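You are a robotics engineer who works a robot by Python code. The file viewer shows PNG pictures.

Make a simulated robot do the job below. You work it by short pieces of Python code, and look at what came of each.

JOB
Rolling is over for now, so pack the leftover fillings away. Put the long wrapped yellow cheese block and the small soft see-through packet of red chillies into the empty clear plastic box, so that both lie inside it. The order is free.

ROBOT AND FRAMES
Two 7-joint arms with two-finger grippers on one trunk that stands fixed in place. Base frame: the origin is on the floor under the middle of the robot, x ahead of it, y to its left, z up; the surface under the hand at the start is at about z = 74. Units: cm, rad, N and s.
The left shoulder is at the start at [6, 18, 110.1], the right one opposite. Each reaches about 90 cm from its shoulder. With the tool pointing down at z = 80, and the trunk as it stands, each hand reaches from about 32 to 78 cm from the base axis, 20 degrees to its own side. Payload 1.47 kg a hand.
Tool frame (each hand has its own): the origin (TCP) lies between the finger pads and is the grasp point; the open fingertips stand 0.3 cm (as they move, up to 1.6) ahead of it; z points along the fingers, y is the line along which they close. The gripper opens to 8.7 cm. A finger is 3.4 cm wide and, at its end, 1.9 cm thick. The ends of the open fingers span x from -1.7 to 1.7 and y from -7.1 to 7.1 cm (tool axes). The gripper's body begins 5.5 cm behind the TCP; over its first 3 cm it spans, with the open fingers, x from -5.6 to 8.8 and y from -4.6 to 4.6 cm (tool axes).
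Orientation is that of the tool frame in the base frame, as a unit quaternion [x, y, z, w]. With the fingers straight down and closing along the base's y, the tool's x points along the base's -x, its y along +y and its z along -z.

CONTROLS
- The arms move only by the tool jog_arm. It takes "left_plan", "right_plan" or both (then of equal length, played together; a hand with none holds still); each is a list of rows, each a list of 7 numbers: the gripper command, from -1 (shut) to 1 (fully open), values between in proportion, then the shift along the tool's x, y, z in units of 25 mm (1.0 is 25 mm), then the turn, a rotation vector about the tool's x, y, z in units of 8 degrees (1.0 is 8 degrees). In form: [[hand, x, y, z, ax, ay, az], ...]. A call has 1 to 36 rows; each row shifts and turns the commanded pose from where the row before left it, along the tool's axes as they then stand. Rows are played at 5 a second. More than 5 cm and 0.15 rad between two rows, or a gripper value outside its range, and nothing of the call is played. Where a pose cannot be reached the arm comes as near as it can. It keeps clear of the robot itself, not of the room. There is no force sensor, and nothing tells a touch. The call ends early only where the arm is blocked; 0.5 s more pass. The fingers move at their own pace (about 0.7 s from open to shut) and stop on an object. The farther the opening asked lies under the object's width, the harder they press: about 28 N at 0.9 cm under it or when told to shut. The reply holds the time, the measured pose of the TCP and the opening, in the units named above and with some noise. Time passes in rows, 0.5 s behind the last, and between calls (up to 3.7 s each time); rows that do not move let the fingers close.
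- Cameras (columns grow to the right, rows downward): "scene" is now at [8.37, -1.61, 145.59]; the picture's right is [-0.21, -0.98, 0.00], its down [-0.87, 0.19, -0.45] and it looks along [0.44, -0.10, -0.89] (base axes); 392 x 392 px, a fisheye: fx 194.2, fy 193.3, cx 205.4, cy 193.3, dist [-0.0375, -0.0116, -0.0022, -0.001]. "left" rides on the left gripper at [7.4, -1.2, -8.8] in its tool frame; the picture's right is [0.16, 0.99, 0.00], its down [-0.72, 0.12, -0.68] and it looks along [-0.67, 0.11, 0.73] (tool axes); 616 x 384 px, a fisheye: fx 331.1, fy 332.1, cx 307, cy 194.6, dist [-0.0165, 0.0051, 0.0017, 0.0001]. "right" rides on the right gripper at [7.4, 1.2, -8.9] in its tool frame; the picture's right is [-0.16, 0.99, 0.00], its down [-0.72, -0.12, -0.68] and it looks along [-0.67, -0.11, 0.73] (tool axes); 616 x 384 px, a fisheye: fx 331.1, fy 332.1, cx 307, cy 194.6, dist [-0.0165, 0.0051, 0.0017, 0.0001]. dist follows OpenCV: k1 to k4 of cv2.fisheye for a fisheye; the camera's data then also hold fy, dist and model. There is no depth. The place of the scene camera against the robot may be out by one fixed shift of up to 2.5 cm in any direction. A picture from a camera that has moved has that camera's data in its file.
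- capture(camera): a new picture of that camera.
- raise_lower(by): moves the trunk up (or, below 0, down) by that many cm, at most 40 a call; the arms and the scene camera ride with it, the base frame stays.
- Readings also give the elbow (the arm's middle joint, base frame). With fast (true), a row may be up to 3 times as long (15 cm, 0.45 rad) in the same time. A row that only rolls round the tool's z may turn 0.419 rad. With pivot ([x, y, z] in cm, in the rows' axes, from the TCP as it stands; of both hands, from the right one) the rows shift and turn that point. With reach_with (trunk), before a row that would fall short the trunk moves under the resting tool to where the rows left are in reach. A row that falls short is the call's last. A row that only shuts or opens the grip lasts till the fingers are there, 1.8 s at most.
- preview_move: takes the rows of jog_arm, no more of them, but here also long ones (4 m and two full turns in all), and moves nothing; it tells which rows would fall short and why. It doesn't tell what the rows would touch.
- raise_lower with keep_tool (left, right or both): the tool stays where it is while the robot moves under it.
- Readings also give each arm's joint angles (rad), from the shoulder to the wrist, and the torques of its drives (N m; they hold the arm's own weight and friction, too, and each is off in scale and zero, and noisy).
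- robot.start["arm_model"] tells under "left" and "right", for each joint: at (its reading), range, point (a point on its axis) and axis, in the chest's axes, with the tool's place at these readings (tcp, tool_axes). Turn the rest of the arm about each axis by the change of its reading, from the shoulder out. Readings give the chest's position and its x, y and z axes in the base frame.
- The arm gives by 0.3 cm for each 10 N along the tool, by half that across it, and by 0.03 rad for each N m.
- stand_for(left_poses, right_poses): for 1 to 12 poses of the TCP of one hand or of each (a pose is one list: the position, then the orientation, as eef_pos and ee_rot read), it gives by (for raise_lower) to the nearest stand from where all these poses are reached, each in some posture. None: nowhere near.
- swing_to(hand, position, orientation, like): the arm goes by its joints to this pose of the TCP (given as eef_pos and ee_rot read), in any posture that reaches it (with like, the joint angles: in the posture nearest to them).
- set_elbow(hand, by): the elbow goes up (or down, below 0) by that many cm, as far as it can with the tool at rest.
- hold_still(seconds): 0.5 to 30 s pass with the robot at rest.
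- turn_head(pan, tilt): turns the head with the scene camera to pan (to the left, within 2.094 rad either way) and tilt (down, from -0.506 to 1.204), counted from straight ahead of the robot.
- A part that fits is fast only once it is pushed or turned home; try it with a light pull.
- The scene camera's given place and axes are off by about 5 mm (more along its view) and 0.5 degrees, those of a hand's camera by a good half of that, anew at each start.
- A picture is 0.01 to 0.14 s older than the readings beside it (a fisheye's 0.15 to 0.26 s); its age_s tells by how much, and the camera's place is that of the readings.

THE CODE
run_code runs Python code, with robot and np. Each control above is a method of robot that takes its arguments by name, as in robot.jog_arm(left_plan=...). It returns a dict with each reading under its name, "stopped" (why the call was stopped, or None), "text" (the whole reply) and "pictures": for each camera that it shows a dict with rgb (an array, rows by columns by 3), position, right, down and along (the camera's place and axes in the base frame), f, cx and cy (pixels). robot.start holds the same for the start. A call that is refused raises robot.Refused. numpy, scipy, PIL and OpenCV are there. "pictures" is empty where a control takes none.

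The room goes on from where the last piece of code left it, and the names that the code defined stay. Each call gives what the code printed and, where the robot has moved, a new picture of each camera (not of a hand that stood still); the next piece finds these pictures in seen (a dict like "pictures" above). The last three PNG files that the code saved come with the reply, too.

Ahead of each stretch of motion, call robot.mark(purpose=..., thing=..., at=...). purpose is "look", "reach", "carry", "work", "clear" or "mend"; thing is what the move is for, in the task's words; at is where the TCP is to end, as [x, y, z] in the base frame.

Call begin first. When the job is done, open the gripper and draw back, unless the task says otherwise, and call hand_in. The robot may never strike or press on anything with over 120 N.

Request:
begin()

```text
The code runs in /workdir/runs/start0.
time: 0.0
left_eef_pos: [48.71, 34.65, 109.57]
left_ee_rot: [0.0, 1.0, 0.001, 0.001]
left_finger_gap: 8.68
left_joint angles: [0.164, 0.227, -0.056, 1.796, -0.377, 1.072, -0.044]
left_joint torques: [-4.02, -13.96, 3.72, -6.96, -0.02, 0.11, -0.04]
left_elbow: [17.45, 31.81, 142.04]
right_eef_pos: [49.38, -13.82, 102.17]
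right_ee_rot: [-0.001, 1.0, 0.0, 0.0]
right_finger_gap: 8.69
right_joint angles: [-0.37, 0.44, -0.232, 1.972, -0.339, 0.826, 0.398]
right_joint torques: [-4.9, -14.15, 2.56, -6.77, -0.05, 0.07, 0.06]
right_elbow: [23.96, -23.17, 141.71]
trunk travel left (down, up): [-10.0, 13.0]
chest position: [3.03, -0.04, 110.1]
chest axes: [[1.0, 0.0, 0.0], [0.0, 1.0, 0.0], [0.0, 0.0, 1.0]]
head pan, tilt: [-0.215, 1.105]
at 0 s; pictures: scene, right, left
```

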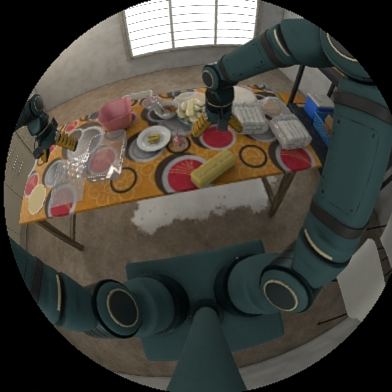

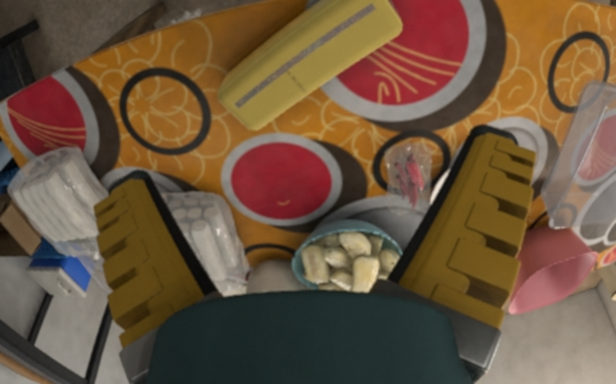

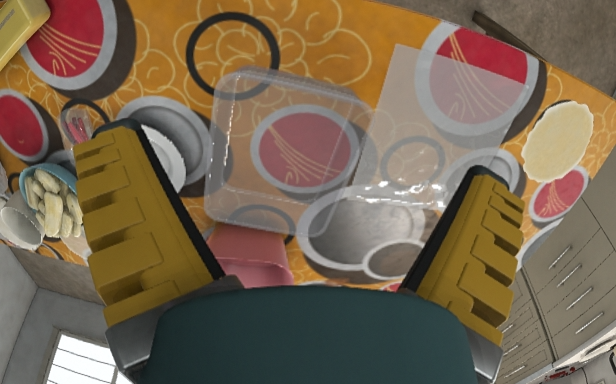

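```python
from PIL import Image
import cv2
print(robot.start.keys())
for k,v in robot.start['pictures'].items():
    print(k,{a:(b if a!='rgb' else b.shape) for a,b in v.items()})
P0=robot.start['pictures']
def up(rgb,name,box=None,s=3):
    im=Image.fromarray(rgb)
    if box: im=im.crop(box)
    im=im.resize((int(im.width*s),int(im.height*s)),Image.BICUBIC); im.save(name)
up(P0['scene']['rgb'],'s.png',(10,60,340,240),4.5)
up(P0['right']['rgb'],'r.png',None,2.5)
up(P0['left']['rgb'],'l.png',None,2.5)
print(robot.start['arm_model'])
```

```text
dict_keys(['stopped', 'text', 'time', 'left_eef_pos', 'left_ee_rot', 'left_finger_gap', 'left_joint angles', 'left_joint torques', 'left_elbow', 'right_eef_pos', 'right_ee_rot', 'right_finger_gap', 'right_joint angles', 'right_joint torques', 'right_elbow', 'trunk travel left (down, up)', 'chest position', 'chest axes', 'head pan, tilt', 'pictures', 'arm_model'])
scene {'position': array([  8.37,  -1.61, 145.59]), 'right': array([-0.2138, -0.9769,  0.    ]), 'down': array([-0.8731,  0.191 , -0.4485]), 'along': array([ 0.4382, -0.0959, -0.8938]), 'f': 194.2, 'cx': 205.4, 'cy': 193.3, 'fy': 193.3, 'dist': array([-0.0375, -0.0116, -0.0022, -0.001 ]), 'model': 'fisheye', 'age_s': 0.186, 'rgb': (392, 392, 3)}
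right {'position': array([ 41.94, -12.63, 111.11]), 'right': array([0.158 , 0.9875, 0.0014]), 'down': array([ 0.7242, -0.1169,  0.6796]), 'along': array([ 0.6713, -0.1063, -0.7335]), 'f': 331.1, 'cx': 307.0, 'cy': 194.6, 'fy': 332.1, 'dist': array([-0.0165,  0.0051,  0.0017,  0.0001]), 'model': 'fisheye', 'age_s': 0.201, 'rgb': (384, 616, 3)}
left {'position': array([ 41.36,  33.42, 118.51]), 'right': array([-1.584e-01,  9.873e-01,  3.000e-04]), 'down': array([0.7241, 0.1159, 0.68  ]), 'along': array([ 0.6713,  0.1079, -0.7333]), 'f': 331.1, 'cx': 307.0, 'cy': 194.6, 'fy': 332.1, 'dist': array([-0.0165,  0.0051,  0.0017,  0.0001]), 'model': 'fisheye', 'age_s': 0.231, 'rgb': (384, 616, 3)}
{'left': {'at': [0.16476, 0.22759, -0.05568, 1.79542, -0.37682, 1.07128, -0.04433], 'range': [[-2.25147, 2.25147], [-1.46608, 2.05949], [-2.56563, 2.56563], [0.03491, 2.56563], [-2.86234, 2.86234], [-2.00713, 2.00713], [-3.00197, 3.00197]], 'point': [[3.0, 12.29, -15.56], [3.0, 17.97, 0.0], [5.43, 22.0, 9.86], [14.67, 31.86, 31.78], [25.7, 33.73, 29.69], [45.74, 34.62, 18.75], [45.74, 34.62, 11.75]], 'axis': [[0.0, 0.3429, 0.9394], [-0.164, 0.9267, -0.3383], [-0.2225, -0.3688, -0.9025], [-0.2172, 0.9212, -0.3229], [-0.877, -0.0388, 0.479], [-0.0442, 0.999, 0.0], [0.0, 0.0, 1.0]], 'slides': [False, False, False, False, False, False, False], 'tcp': [45.74, 34.62, -0.49], 'tool_axes': [[-1.0, 0.0, 0.0], [0.0, 1.0, 0.0], [0.0, 0.0, -1.0]]}, 'right': {'at': [-0.37018, 0.44017, -0.23283, 1.9717, -0.33912, 0.82554, 0.39794], 'range': [[-2.25147, 2.25147], [-1.46608, 2.05949], [-2.56563, 2.56563], [0.03491, 2.56563], [-2.86234, 2.86234], [-2.00713, 2.00713], [-3.00197, 3.00197]], 'point': [[3.0, -12.29, -15.56], [3.0, -17.97, 0.0], [7.34, -19.78, 9.86], [20.85, -23.09, 31.53], [30.83, -20.25, 26.84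], [46.31, -13.74, 11.34], [46.31, -13.74, 4.34]], 'axis': [[0.0, 0.3429, -0.9394], [-0.3619, 0.8757, 0.3197], [0.3973, -0.1654, 0.9027], [-0.1574, 0.9568, 0.2446], [0.6774, 0.2848, -0.6782], [-0.3875, 0.9219, 0.0001], [-0.0001, 0.0, -1.0]], 'slides': [False, False, False, False, False, False, False], 'tcp': [46.31, -13.74, -7.9], 'tool_axes': [[-1.0, -0.0001, 0.0001], [-0.0001, 1.0, 0.0], [-0.0001, 0.0, -1.0]]}}
at 0 s; pictures: s.png, r.png, l.png
```

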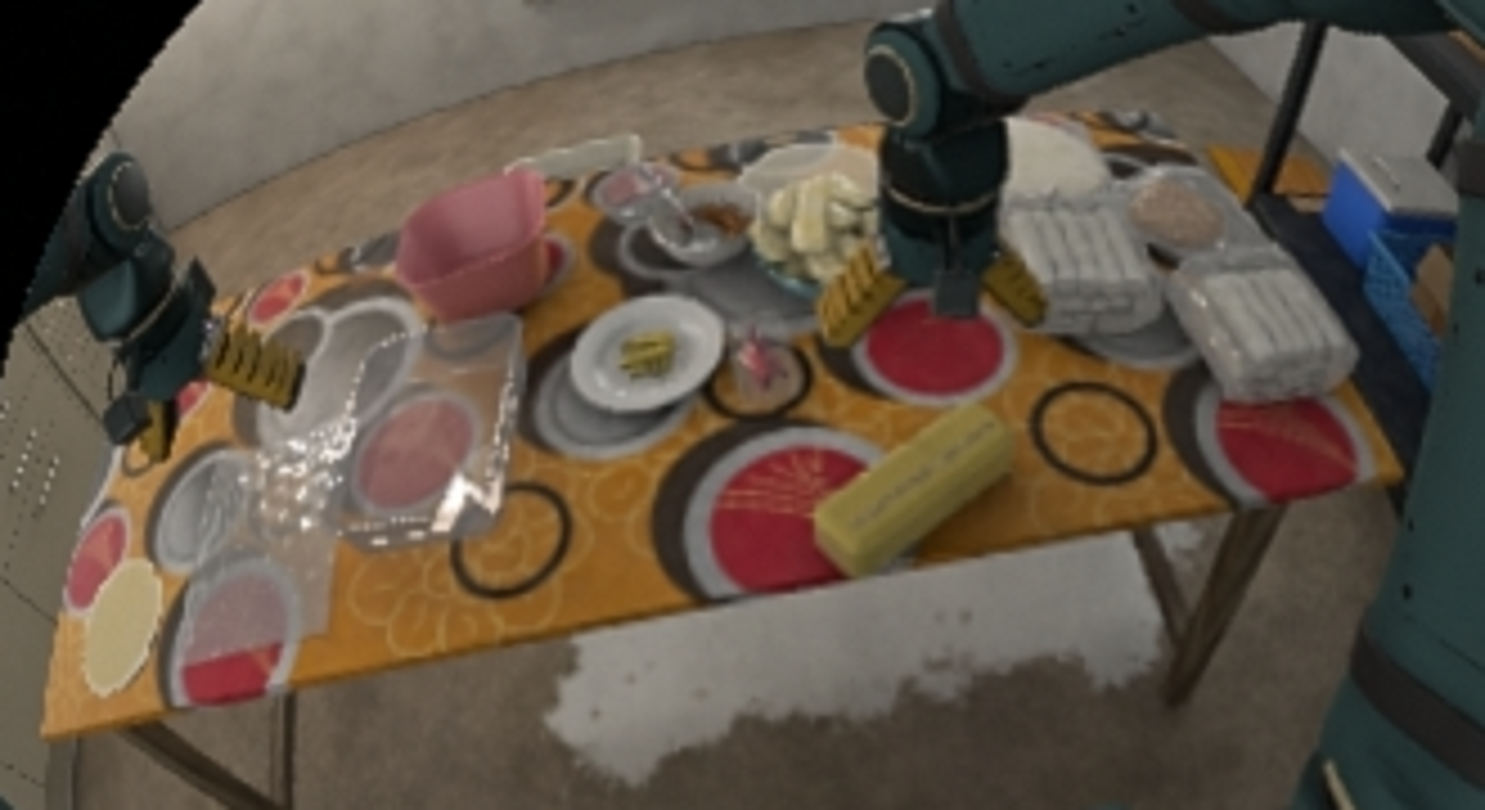

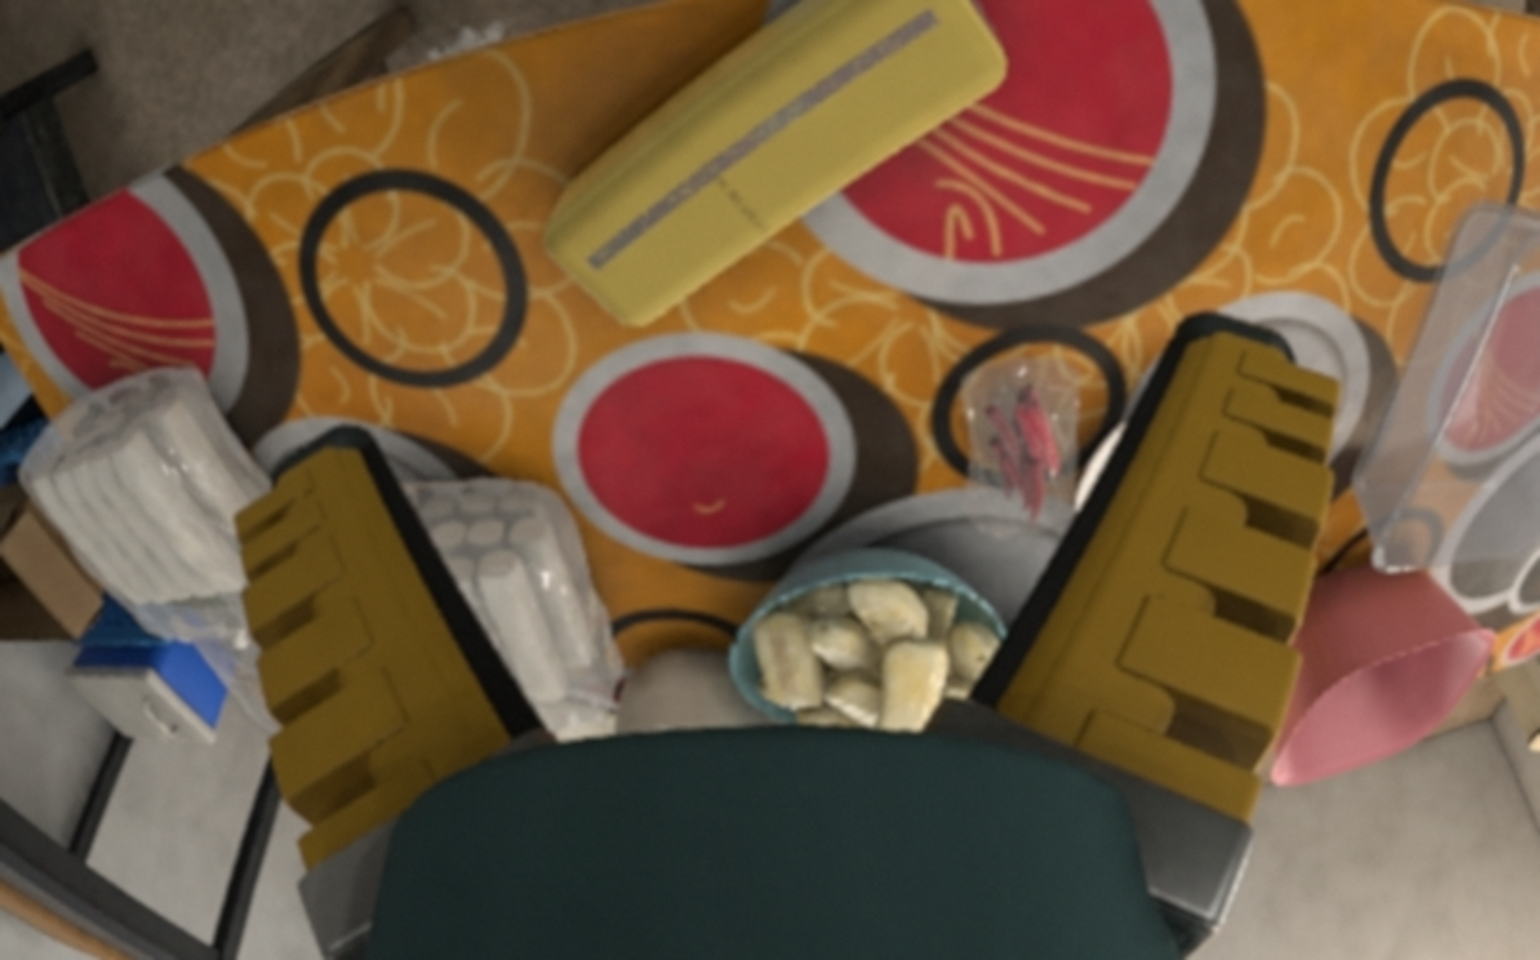

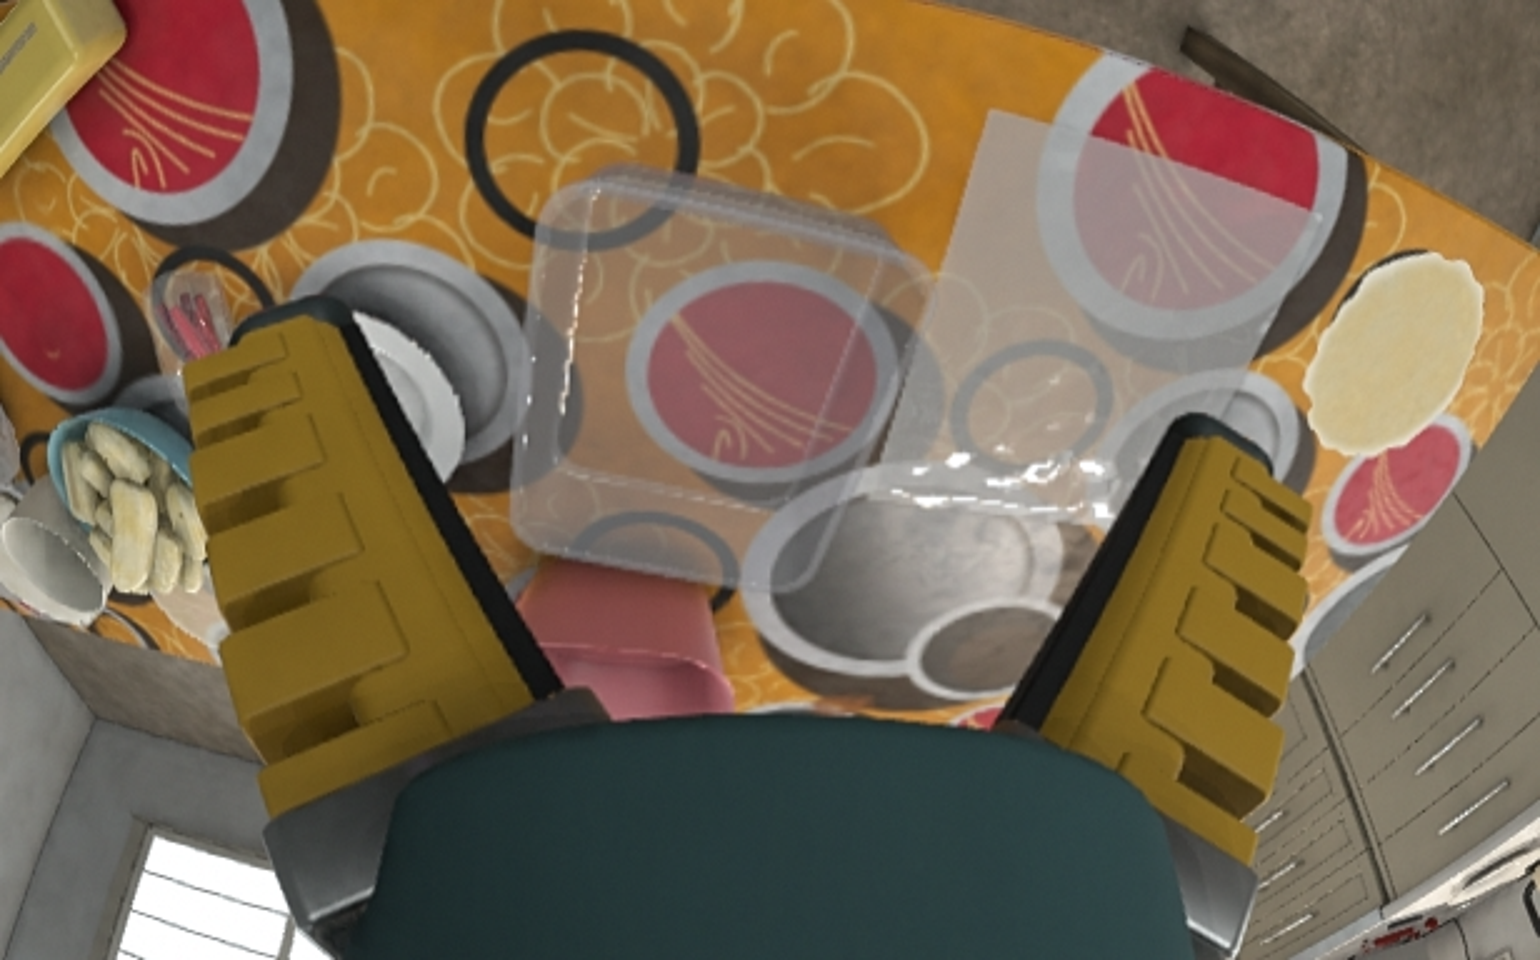

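```python
from scipy.spatial.transform import Rotation as R
def ray(c,u,v):
    K=np.array([[c['f'],0,c['cx']],[0,c['fy'],c['cy']],[0,0,1.]])
    xd=(u-c['cx'])/c['f']; yd=(v-c['cy'])/c['fy']
    td=np.hypot(xd,yd); t=td; k=c['dist']
    for i in range(30):
        f=t*(1+k[0]*t**2+k[1]*t**4+k[2]*t**6+k[3]*t**8)-td
        df=1+3*k[0]*t**2+5*k[1]*t**4+7*k[2]*t**6+9*k[3]*t**8
        t-=f/df
    s=np.sin(t)/max(td,1e-9)
    d=xd*s*np.array(c['right'])+yd*s*np.array(c['down'])+np.cos(t)*np.array(c['along'])
    return d/np.linalg.norm(d)
def onz(c,u,v,z):
    d=ray(c,u,v); p=np.array(c['position']); return p+d*(z-p[2])/d[2]
def proj(c,X):
    X=np.asarray(X,float)-np.array(c['position'])
    x=X@np.array(c['right']); y=X@np.array(c['down']); z=X@np.array(c['along'])
    r=np.hypot(x,y); t=np.arctan2(r,z); k=c['dist']
    td=t*(1+k[0]*t**2+k[1]*t**4+k[2]*t**6+k[3]*t**8)
    s=td/np.maximum(r,1e-9)
    return np.stack([c['cx']+c['f']*x*s,c['cy']+c['fy']*y*s],-1)
def tri(obs):
    A=np.zeros((3,3));b=np.zeros(3)
    for c,u,v in obs:
        d=ray(c,u,v);M=np.eye(3)-np.outer(d,d);A+=M;b+=M@np.array(c['position'])
    X=np.linalg.solve(A,b)
    return X,[np.round(proj(c,X)-[u,v],1) for c,u,v in obs]
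def ortho(c,z,xr=(25,85),yr=(-40,60),s=14,grid=True):
    xs=np.arange(xr[1],xr[0],-1/s); ys=np.arange(yr[1],yr[0],-1/s)
    Y,X=np.meshgrid(ys,xs)
    uv=proj(c,np.stack([X,Y,np.full_like(X,z)],-1)).astype(np.float32)
    im=cv2.remap(c['rgb'],uv[...,0],uv[...,1],cv2.INTER_CUBIC)
    if grid:
        im=im.copy()
        for x in range(int(np.ceil(xr[0]/5)*5),int(xr[1])+1,5):
            r=int(round((xr[1]-x)*s)); 
            ov=im.copy();cv2.line(ov,(0,r),(im.shape[1],r),(0,255,255),1);im=cv2.addWeighted(ov,.35,im,.65,0);cv2.putText(im,str(x),(2,r-2),0,.45,(0,255,255),1)
        for y in range(int(np.ceil(yr[0]/5)*5),int(yr[1])+1,5):
            q=int(round((yr[1]-y)*s)); 
            ov=im.copy();cv2.line(ov,(q,0),(q,im.shape[0]),(0,255,255),1);im=cv2.addWeighted(ov,.35,im,.65,0);cv2.putText(im,str(y),(q+2,12),0,.45,(0,255,255),1)
    return im
for k in P0: Image.fromarray(ortho(P0[k],74)).save('o_%s.png'%k)
```

```text
at 0 s; pictures: o_scene.png, o_right.png, o_left.png
```

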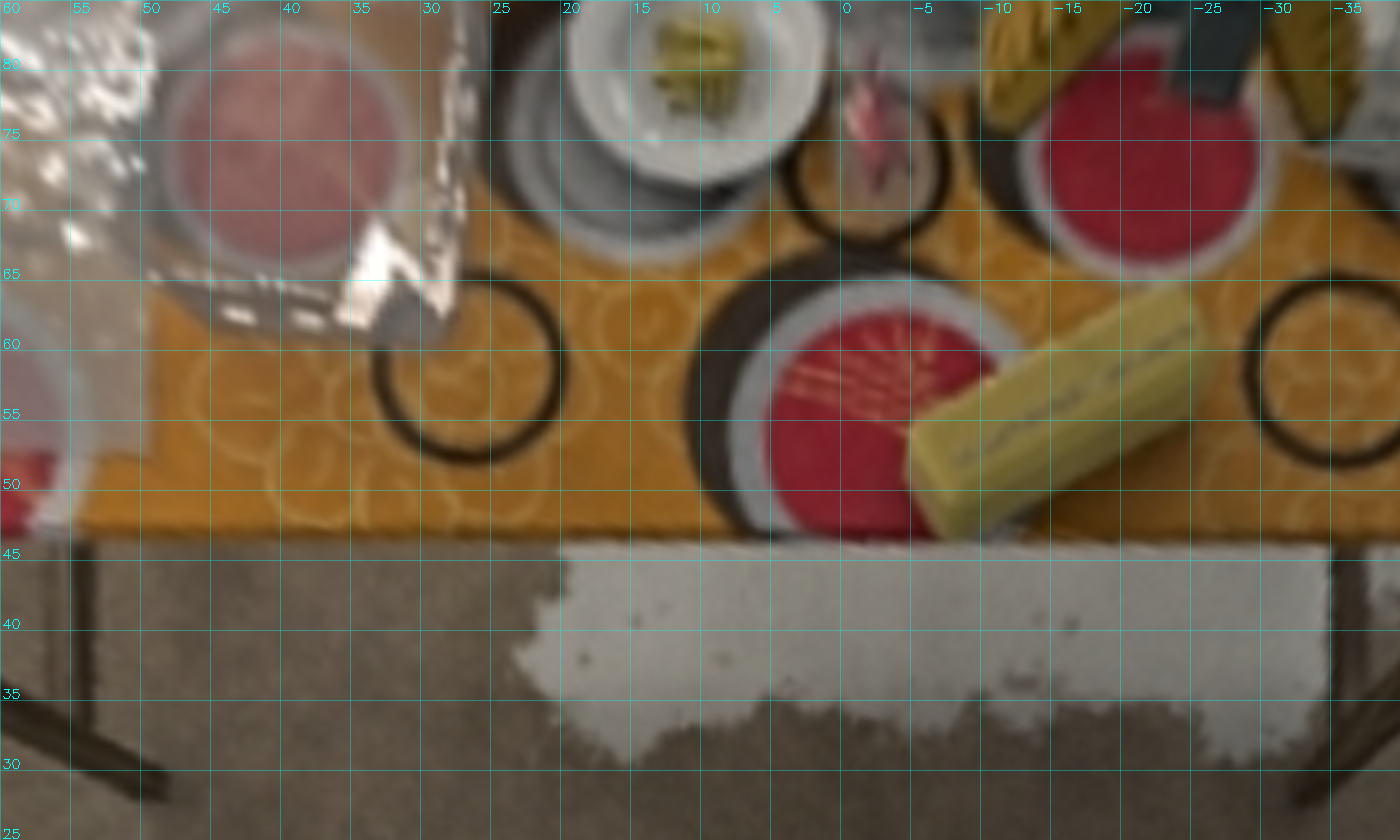

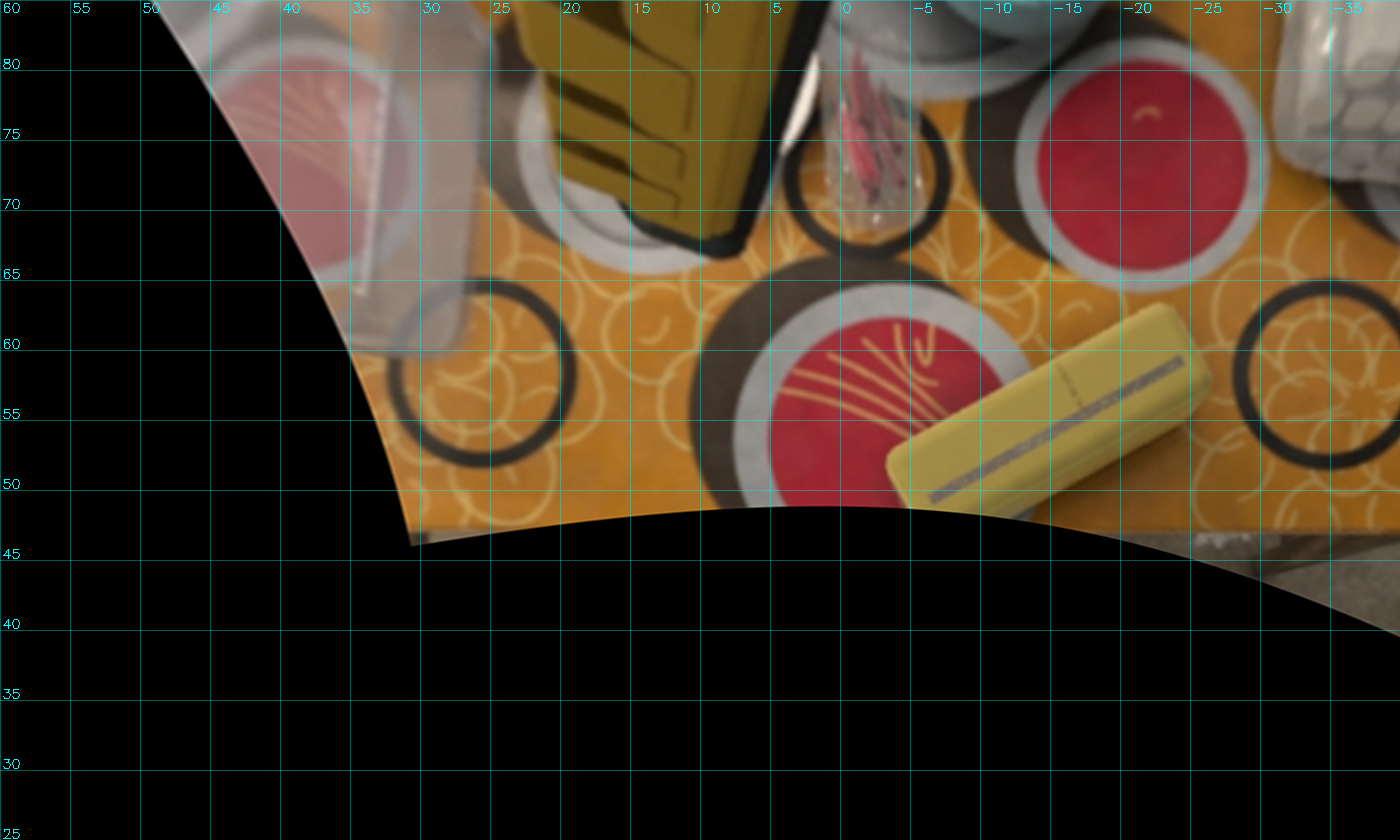

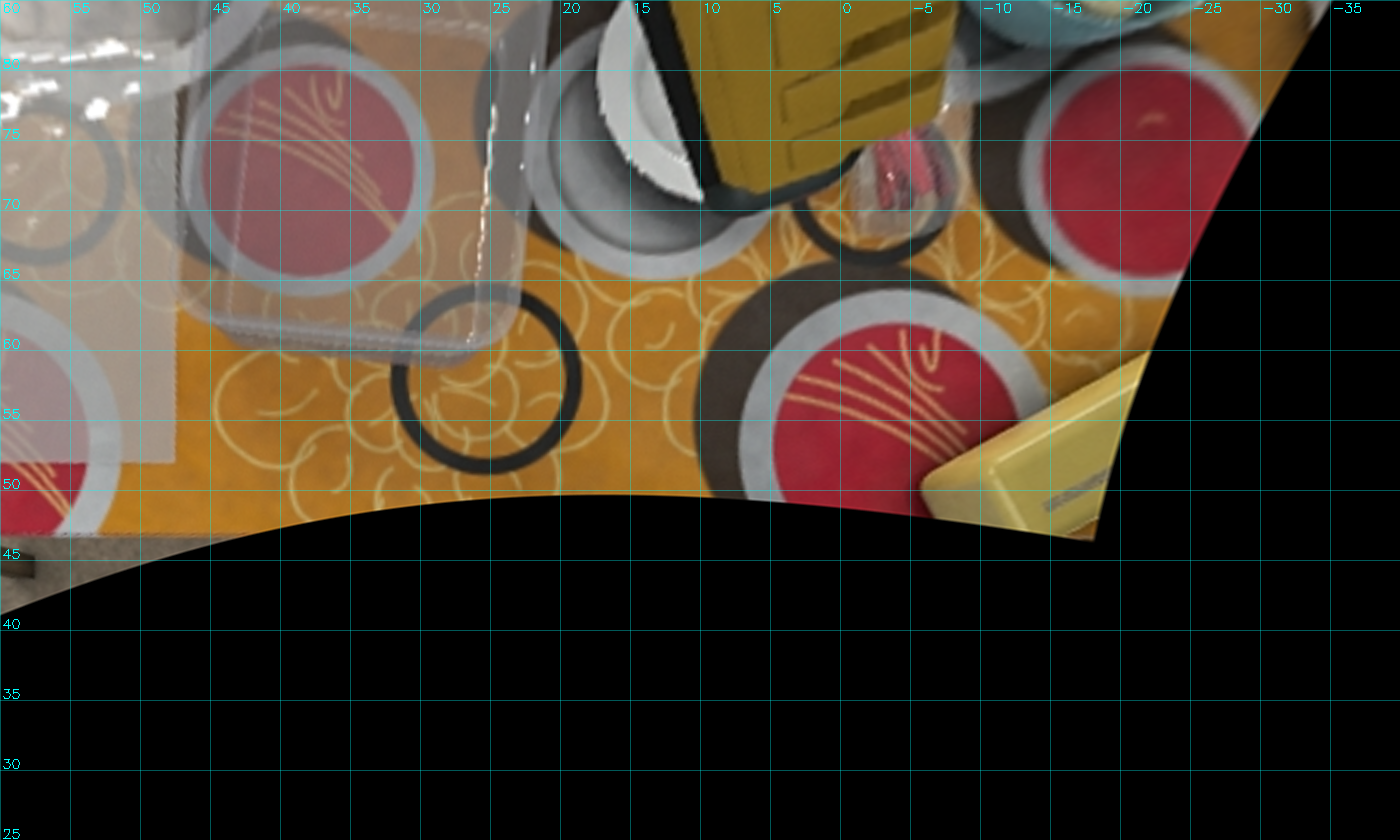

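```python
def cap(k,n=6):
    L=[robot.capture(camera=k)['pictures'][k] for i in range(n)]
    c=dict(L[0]); c['rgb']=np.mean([l['rgb'].astype(float) for l in L],0).round().astype(np.uint8)
    for a in ['position','right','down','along']: c[a]=np.mean([l[a] for l in L],0)
    return c
A={k:cap(k) for k in ['scene','left','right']}
def crop(c,box,s,name,step=10,pts=None,lines=None):
    im=np.array(Image.fromarray(c['rgb']).crop(box).resize((int((box[2]-box[0])*s),int((box[3]-box[1])*s)),Image.BICUBIC))
    T=lambda u,v:(int(round((u-box[0]+.5)*s)),int(round((v-box[1]+.5)*s)))
    for u in range(int(np.ceil(box[0]/step)*step),box[2],step):
        x=T(u,0)[0];cv2.line(im,(x,0),(x,8),(0,255,255),1);cv2.putText(im,str(u),(x-12,20),0,.4,(0,255,255),1)
    for v in range(int(np.ceil(box[1]/step)*step),box[3],step):
        y=T(0,v)[1];cv2.line(im,(0,y),(8,y),(0,255,255),1);cv2.putText(im,str(v),(10,y+4),0,.4,(0,255,255),1)
    if pts is not None:
        for p in pts:
            cv2.circle(im,T(*proj(c,p)),3,(0,255,0),1)
    if lines is not None:
        for L in lines:
            L=np.array(L,float)
            q=np.concatenate([np.linspace(L[i],L[i+1],12) for i in range(len(L)-1)])
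            cv2.polylines(im,[np.array([T(*w) for w in proj(c,q)],np.int32)],False,(0,255,0),1)
    Image.fromarray(im).save(name); return im
crop(A['left'],(190,50,390,250),6,'a.png')
crop(A['scene'],(70,110,200,200),10,'b.png')
crop(A['right'],(500,60,616,250),6,'c.png')
```

```text
at 0 s; pictures: a.png, b.png, c.png
```

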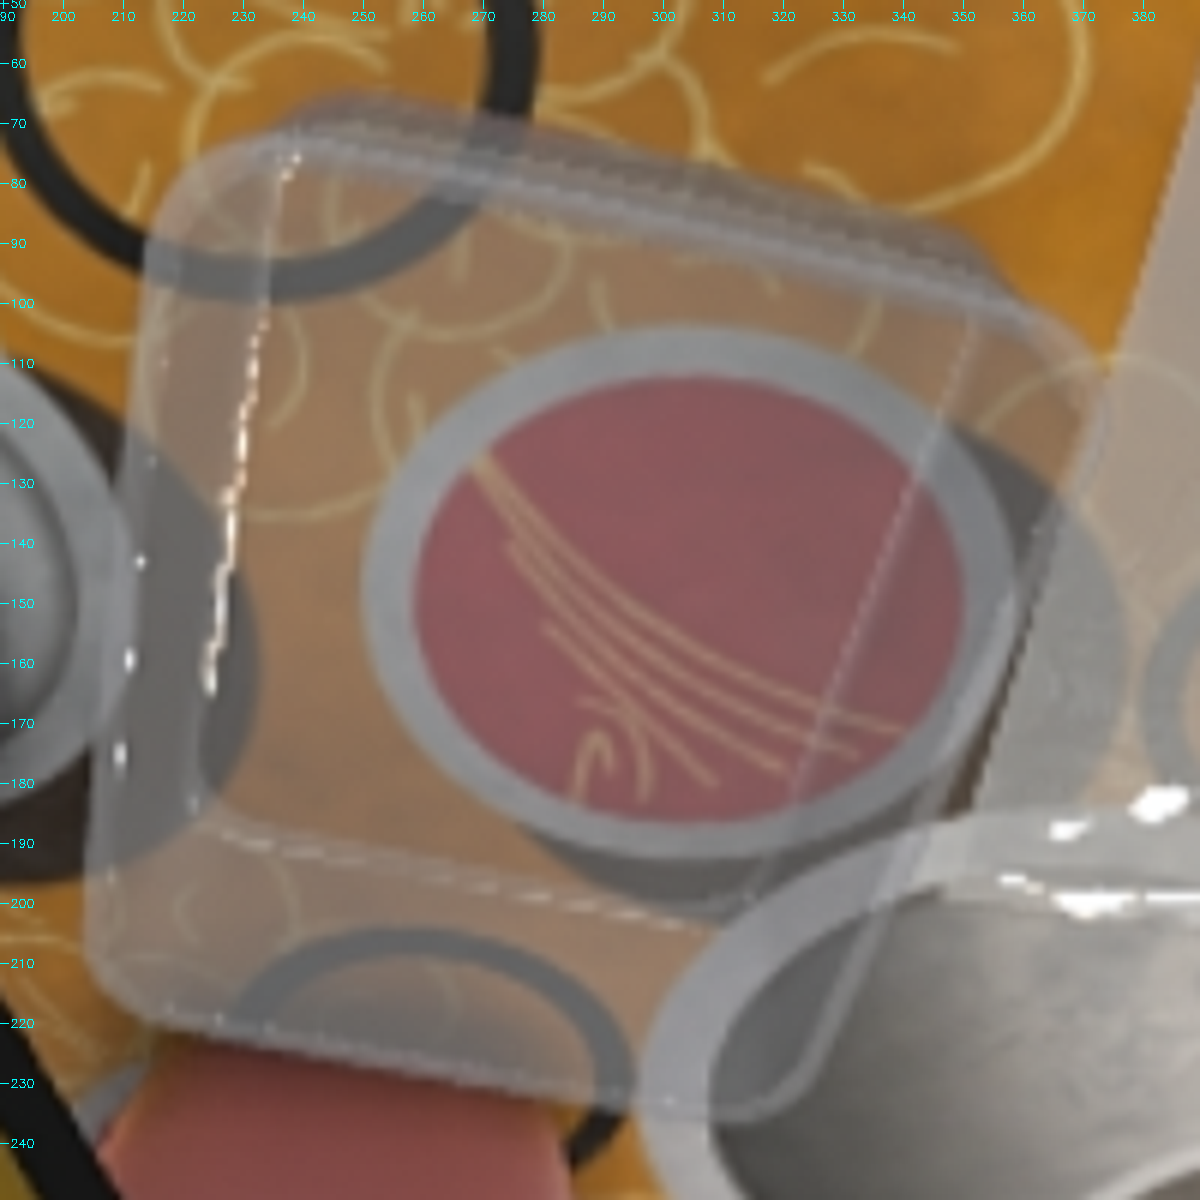

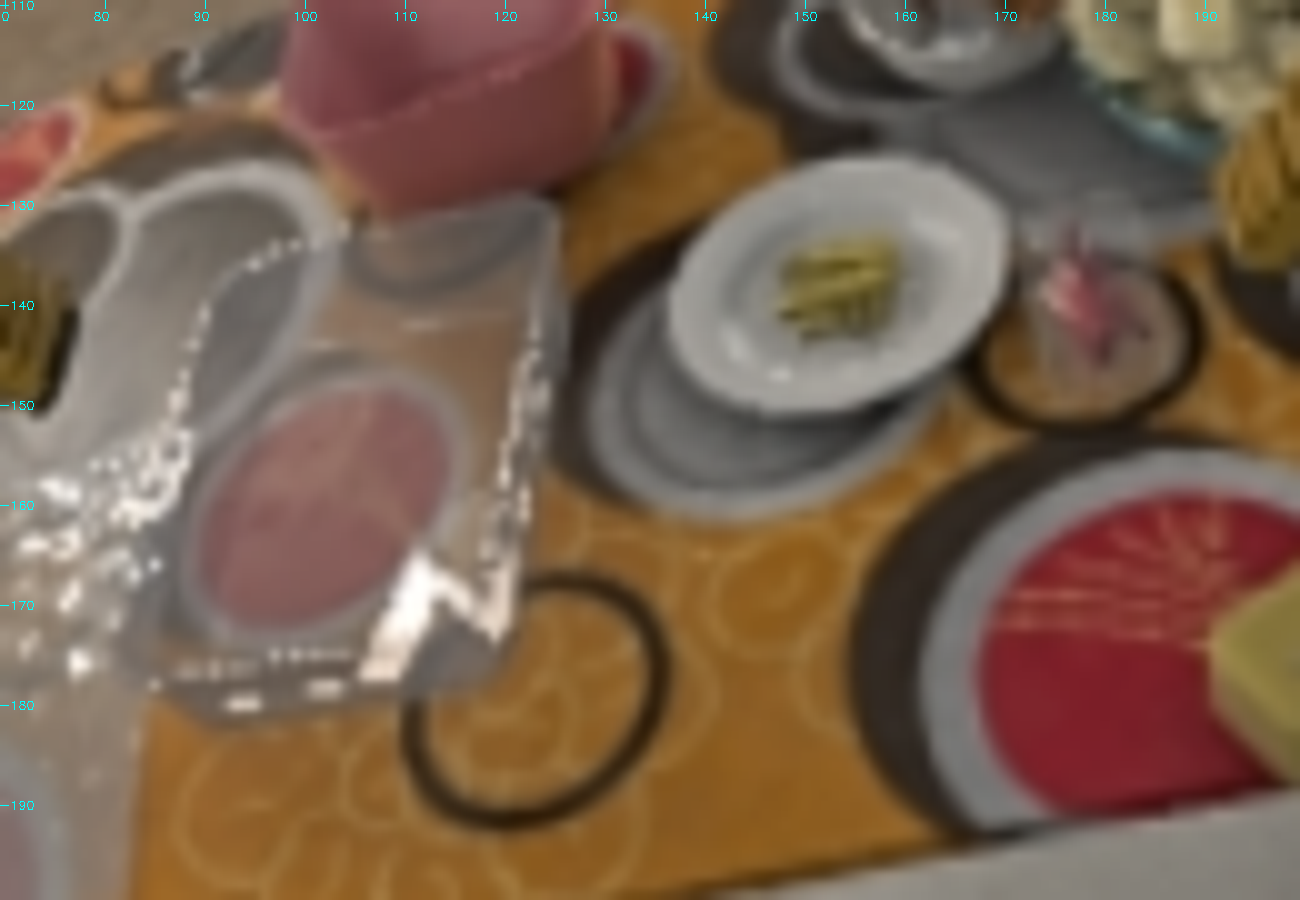

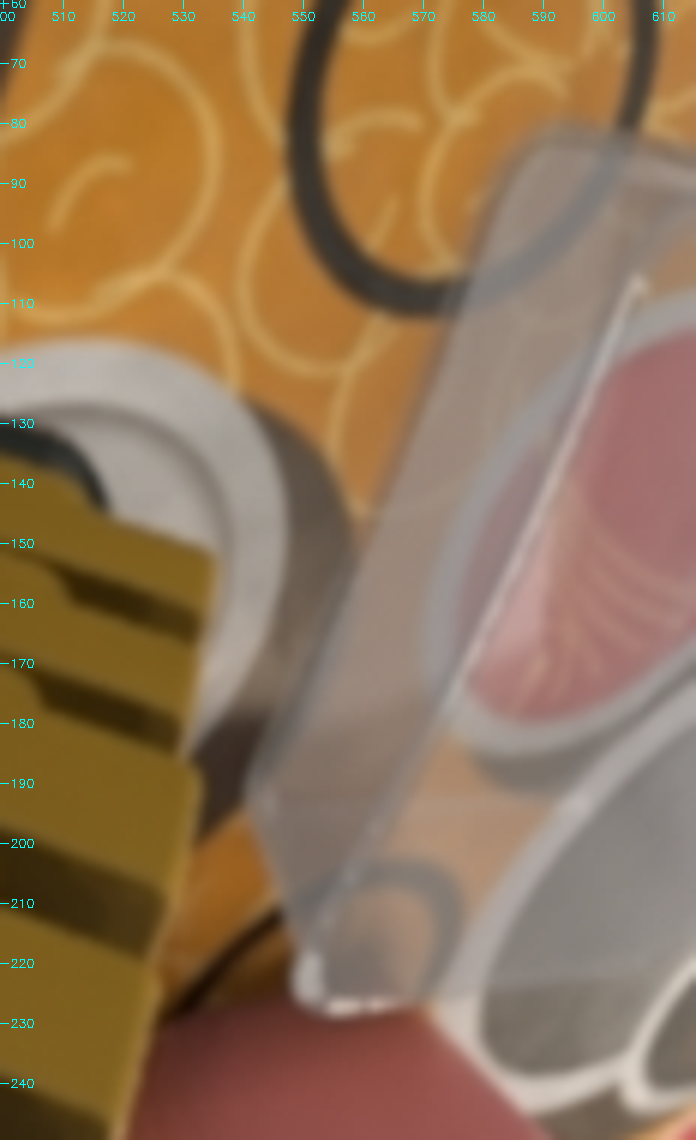

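```python
L_=A['left'];R_=A['right'];S_=A['scene']
np.set_printoptions(precision=2,suppress=True)
print('floor')
for uv in [(237,78),(232,110),(224,165),(222,185),(265,196),(307,204),(320,185),(352,103),(250,66),(345,89)]:
    print(uv,onz(L_,*uv,74.3))
print('floor R')
for uv in [(583,90),(570,125),(541,190)]:
    print(uv,onz(R_,*uv,74.2))
for z in [79,80,81,82]:
    print('rim',z)
    for uv in [(214,92),(204,205),(218,220),(310,236),(325,226),(373,120),(355,100),(238,73)]:
        print('  ',uv,onz(L_,*uv,z))
    for uv in [(606,106),(575,175),(552,215)]:
        print('  R',uv,onz(R_,*uv,z))
crop(R_,(200,0,440,150),5,'a.png')
crop(R_,(360,120,460,230),10,'b.png')
crop(L_,(40,80,140,180),10,'c.png')
```

```text
floor
(237, 78) [60.91 26.38 74.3 ]
(232, 110) [66.34 25.87 74.3 ]
(224, 165) [77.25 24.72 74.3 ]
(222, 185) [81.93 24.32 74.3 ]
(265, 196) [83.4  32.36 74.3 ]
(307, 204) [84.19 40.3  74.3 ]
(320, 185) [79.18 41.84 74.3 ]
(352, 103) [62.45 43.61 74.3 ]
(250, 66) [58.83 28.12 74.3 ]
(345, 89) [60.38 42.07 74.3 ]
floor R
(583, 90) [61.04 26.92 74.2 ]
(570, 125) [67.45 26.12 74.2 ]
(541, 190) [81.41 24.45 74.2 ]
rim 79
   (214, 92) [61.18 24.1  79.  ]
   (204, 205) [82.78 21.95 79.  ]
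   (218, 220) [86.22 24.36 79.  ]
   (310, 236) [87.73 41.43 79.  ]
   (325, 226) [84.57 43.63 79.  ]
   (373, 120) [62.23 46.03 79.  ]
   (355, 100) [59.7  42.81 79.  ]
   (238, 73) [58.11 27.21 79.  ]
  R (606, 106) [61.06 27.97 79.  ]
  R (575, 175) [73.99 26.43 79.  ]
  R (552, 215) [83.16 25.04 79.  ]
rim 80
   (214, 92) [60.68 24.34 80.  ]
   (204, 205) [81.74 22.24 80.  ]
   (218, 220) [85.09 24.59 80.  ]
   (310, 236) [86.56 41.23 80.  ]
   (325, 226) [83.48 43.37 80.  ]
   (373, 120) [61.7  45.71 80.  ]
   (355, 100) [59.23 42.58 80.  ]
   (238, 73) [57.69 27.37 80.  ]
  R (606, 106) [60.46 26.71 80.  ]
  R (575, 175) [72.99 25.22 80.  ]
  R (552, 215) [81.88 23.87 80.  ]
rim 81
   (214, 92) [60.18 24.57 81.  ]
   (204, 205) [80.69 22.54 81.  ]
   (218, 220) [83.95 24.82 81.  ]
   (310, 236) [85.38 41.03 81.  ]
   (325, 226) [82.39 43.11 81.  ]
   (373, 120) [61.18 45.39 81.  ]
   (355, 100) [58.77 42.34 81.  ]
   (238, 73) [57.27 27.53 81.  ]
  R (606, 106) [59.87 25.44 81.  ]
  R (575, 175) [71.99 24.   81.  ]
  R (552, 215) [80.59 22.7  81.  ]
rim 82
   (214, 92) [59.68 24.81 82.  ]
   (204, 205) [79.64 22.83 82.  ]
   (218, 220) [82.82 25.05 82.  ]
   (310, 236) [84.21 40.82 82.  ]
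   (325, 226) [81.29 42.85 82.  ]
   (373, 120) [60.65 45.07 82.  ]
   (355, 100) [58.3 42.1 82. ]
   (238, 73) [56.84 27.69 82.  ]
  R (606, 106) [59.27 24.18 82.  ]
  R (575, 175) [71.   22.78 82.  ]
  R (552, 215) [79.31 21.52 82.  ]
at 0 s; pictures: a.png, b.png, c.png
```

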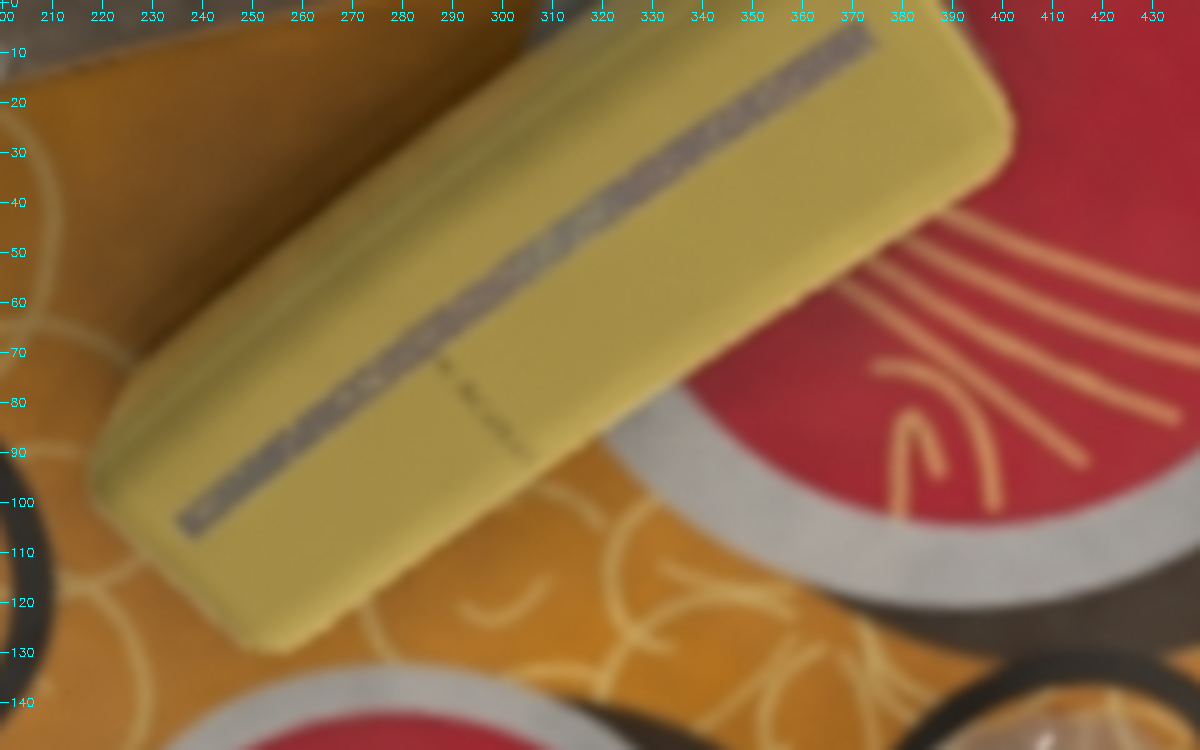

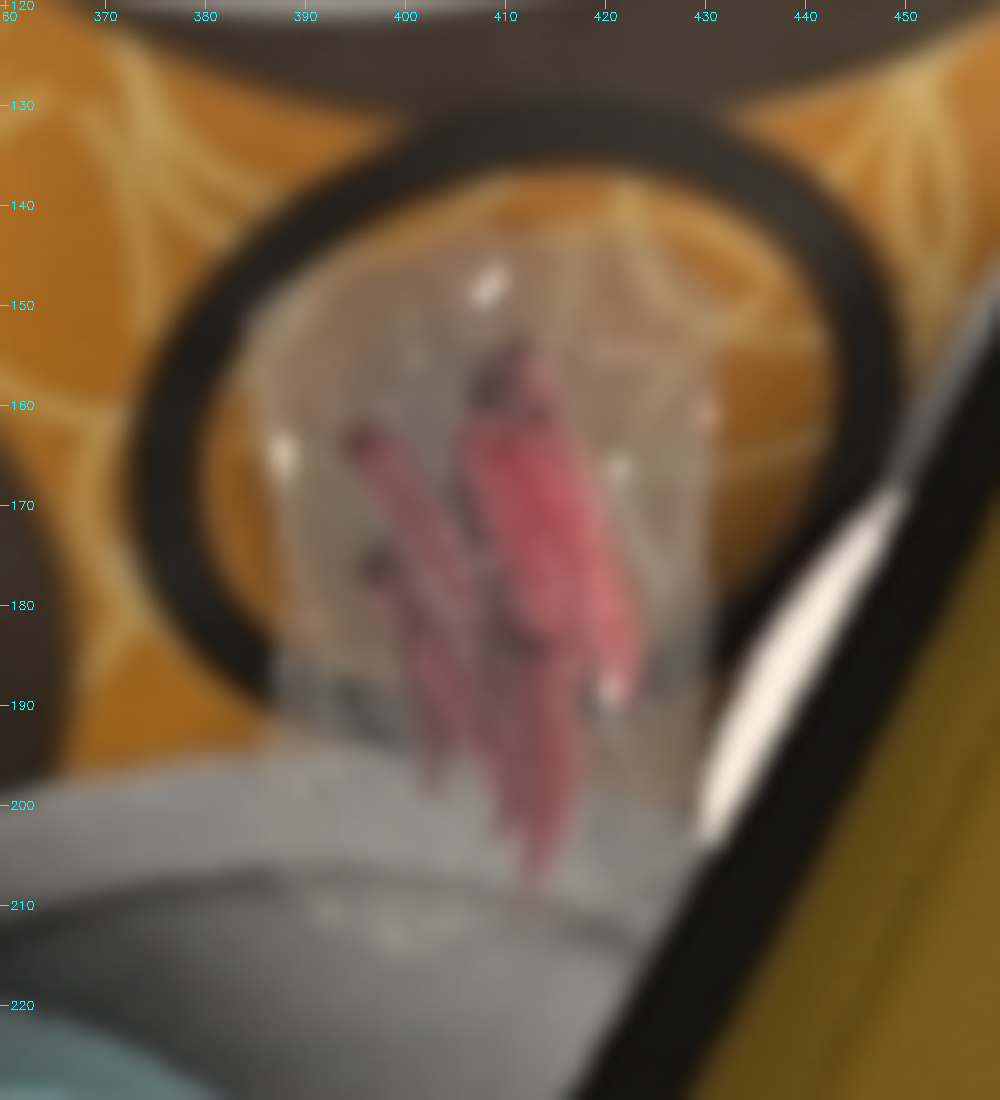

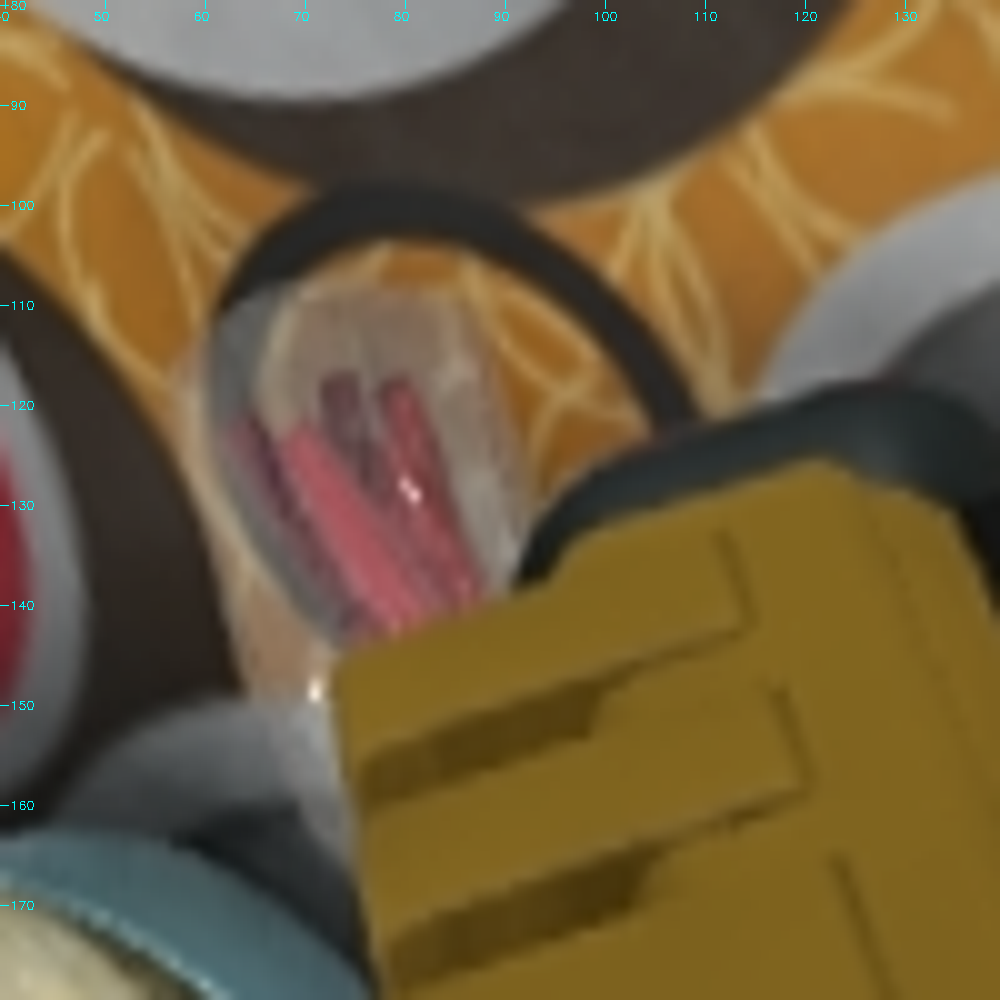

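```python
def pose(r,h): return np.array(r[h+'_eef_pos']),R.from_quat(r[h+'_ee_rot'])
def tool_pt(c,r,h,u,v,x):
    p,Q=pose(r,h); o=Q.inv().apply(np.array(c['position'])-p); d=Q.inv().apply(ray(c,u,v))
    return o+d*(x-o[0])/d[0]
for uv in [(140,128),(160,165),(190,222),(222,277)]:
    print(uv,tool_pt(L_,robot.start,'left',*uv,1.7),tool_pt(L_,robot.start,'left',*uv,1.0))
for uv in [(471,168),(440,222),(403,287)]:
    print(uv,tool_pt(L_,robot.start,'left',*uv,1.7),tool_pt(L_,robot.start,'left',*uv,1.0))
crop(L_,(0,0,100,90),10,'a.png')
crop(S_,(170,130,260,200),13,'b.png')
crop(L_,(60,100,300,384),4,'c.png',step=20)
```

```text
(140, 128) [ 1.7  -5.71 -0.59] [ 1.   -6.27  0.45]
(160, 165) [ 1.7  -4.36 -2.3 ] [ 1.   -4.75 -1.47]
(190, 222) [ 1.7  -2.99 -4.15] [ 1.   -3.21 -3.55]
(222, 277) [ 1.7  -2.02 -5.47] [ 1.   -2.12 -5.03]
(471, 168) [ 1.7   5.65 -0.34] [1.   6.5  0.73]
(440, 222) [ 1.7   3.34 -3.24] [ 1.    3.91 -2.53]
(403, 287) [ 1.7   1.79 -5.35] [ 1.    2.16 -4.9 ]
at 0 s; pictures: a.png, b.png, c.png
```

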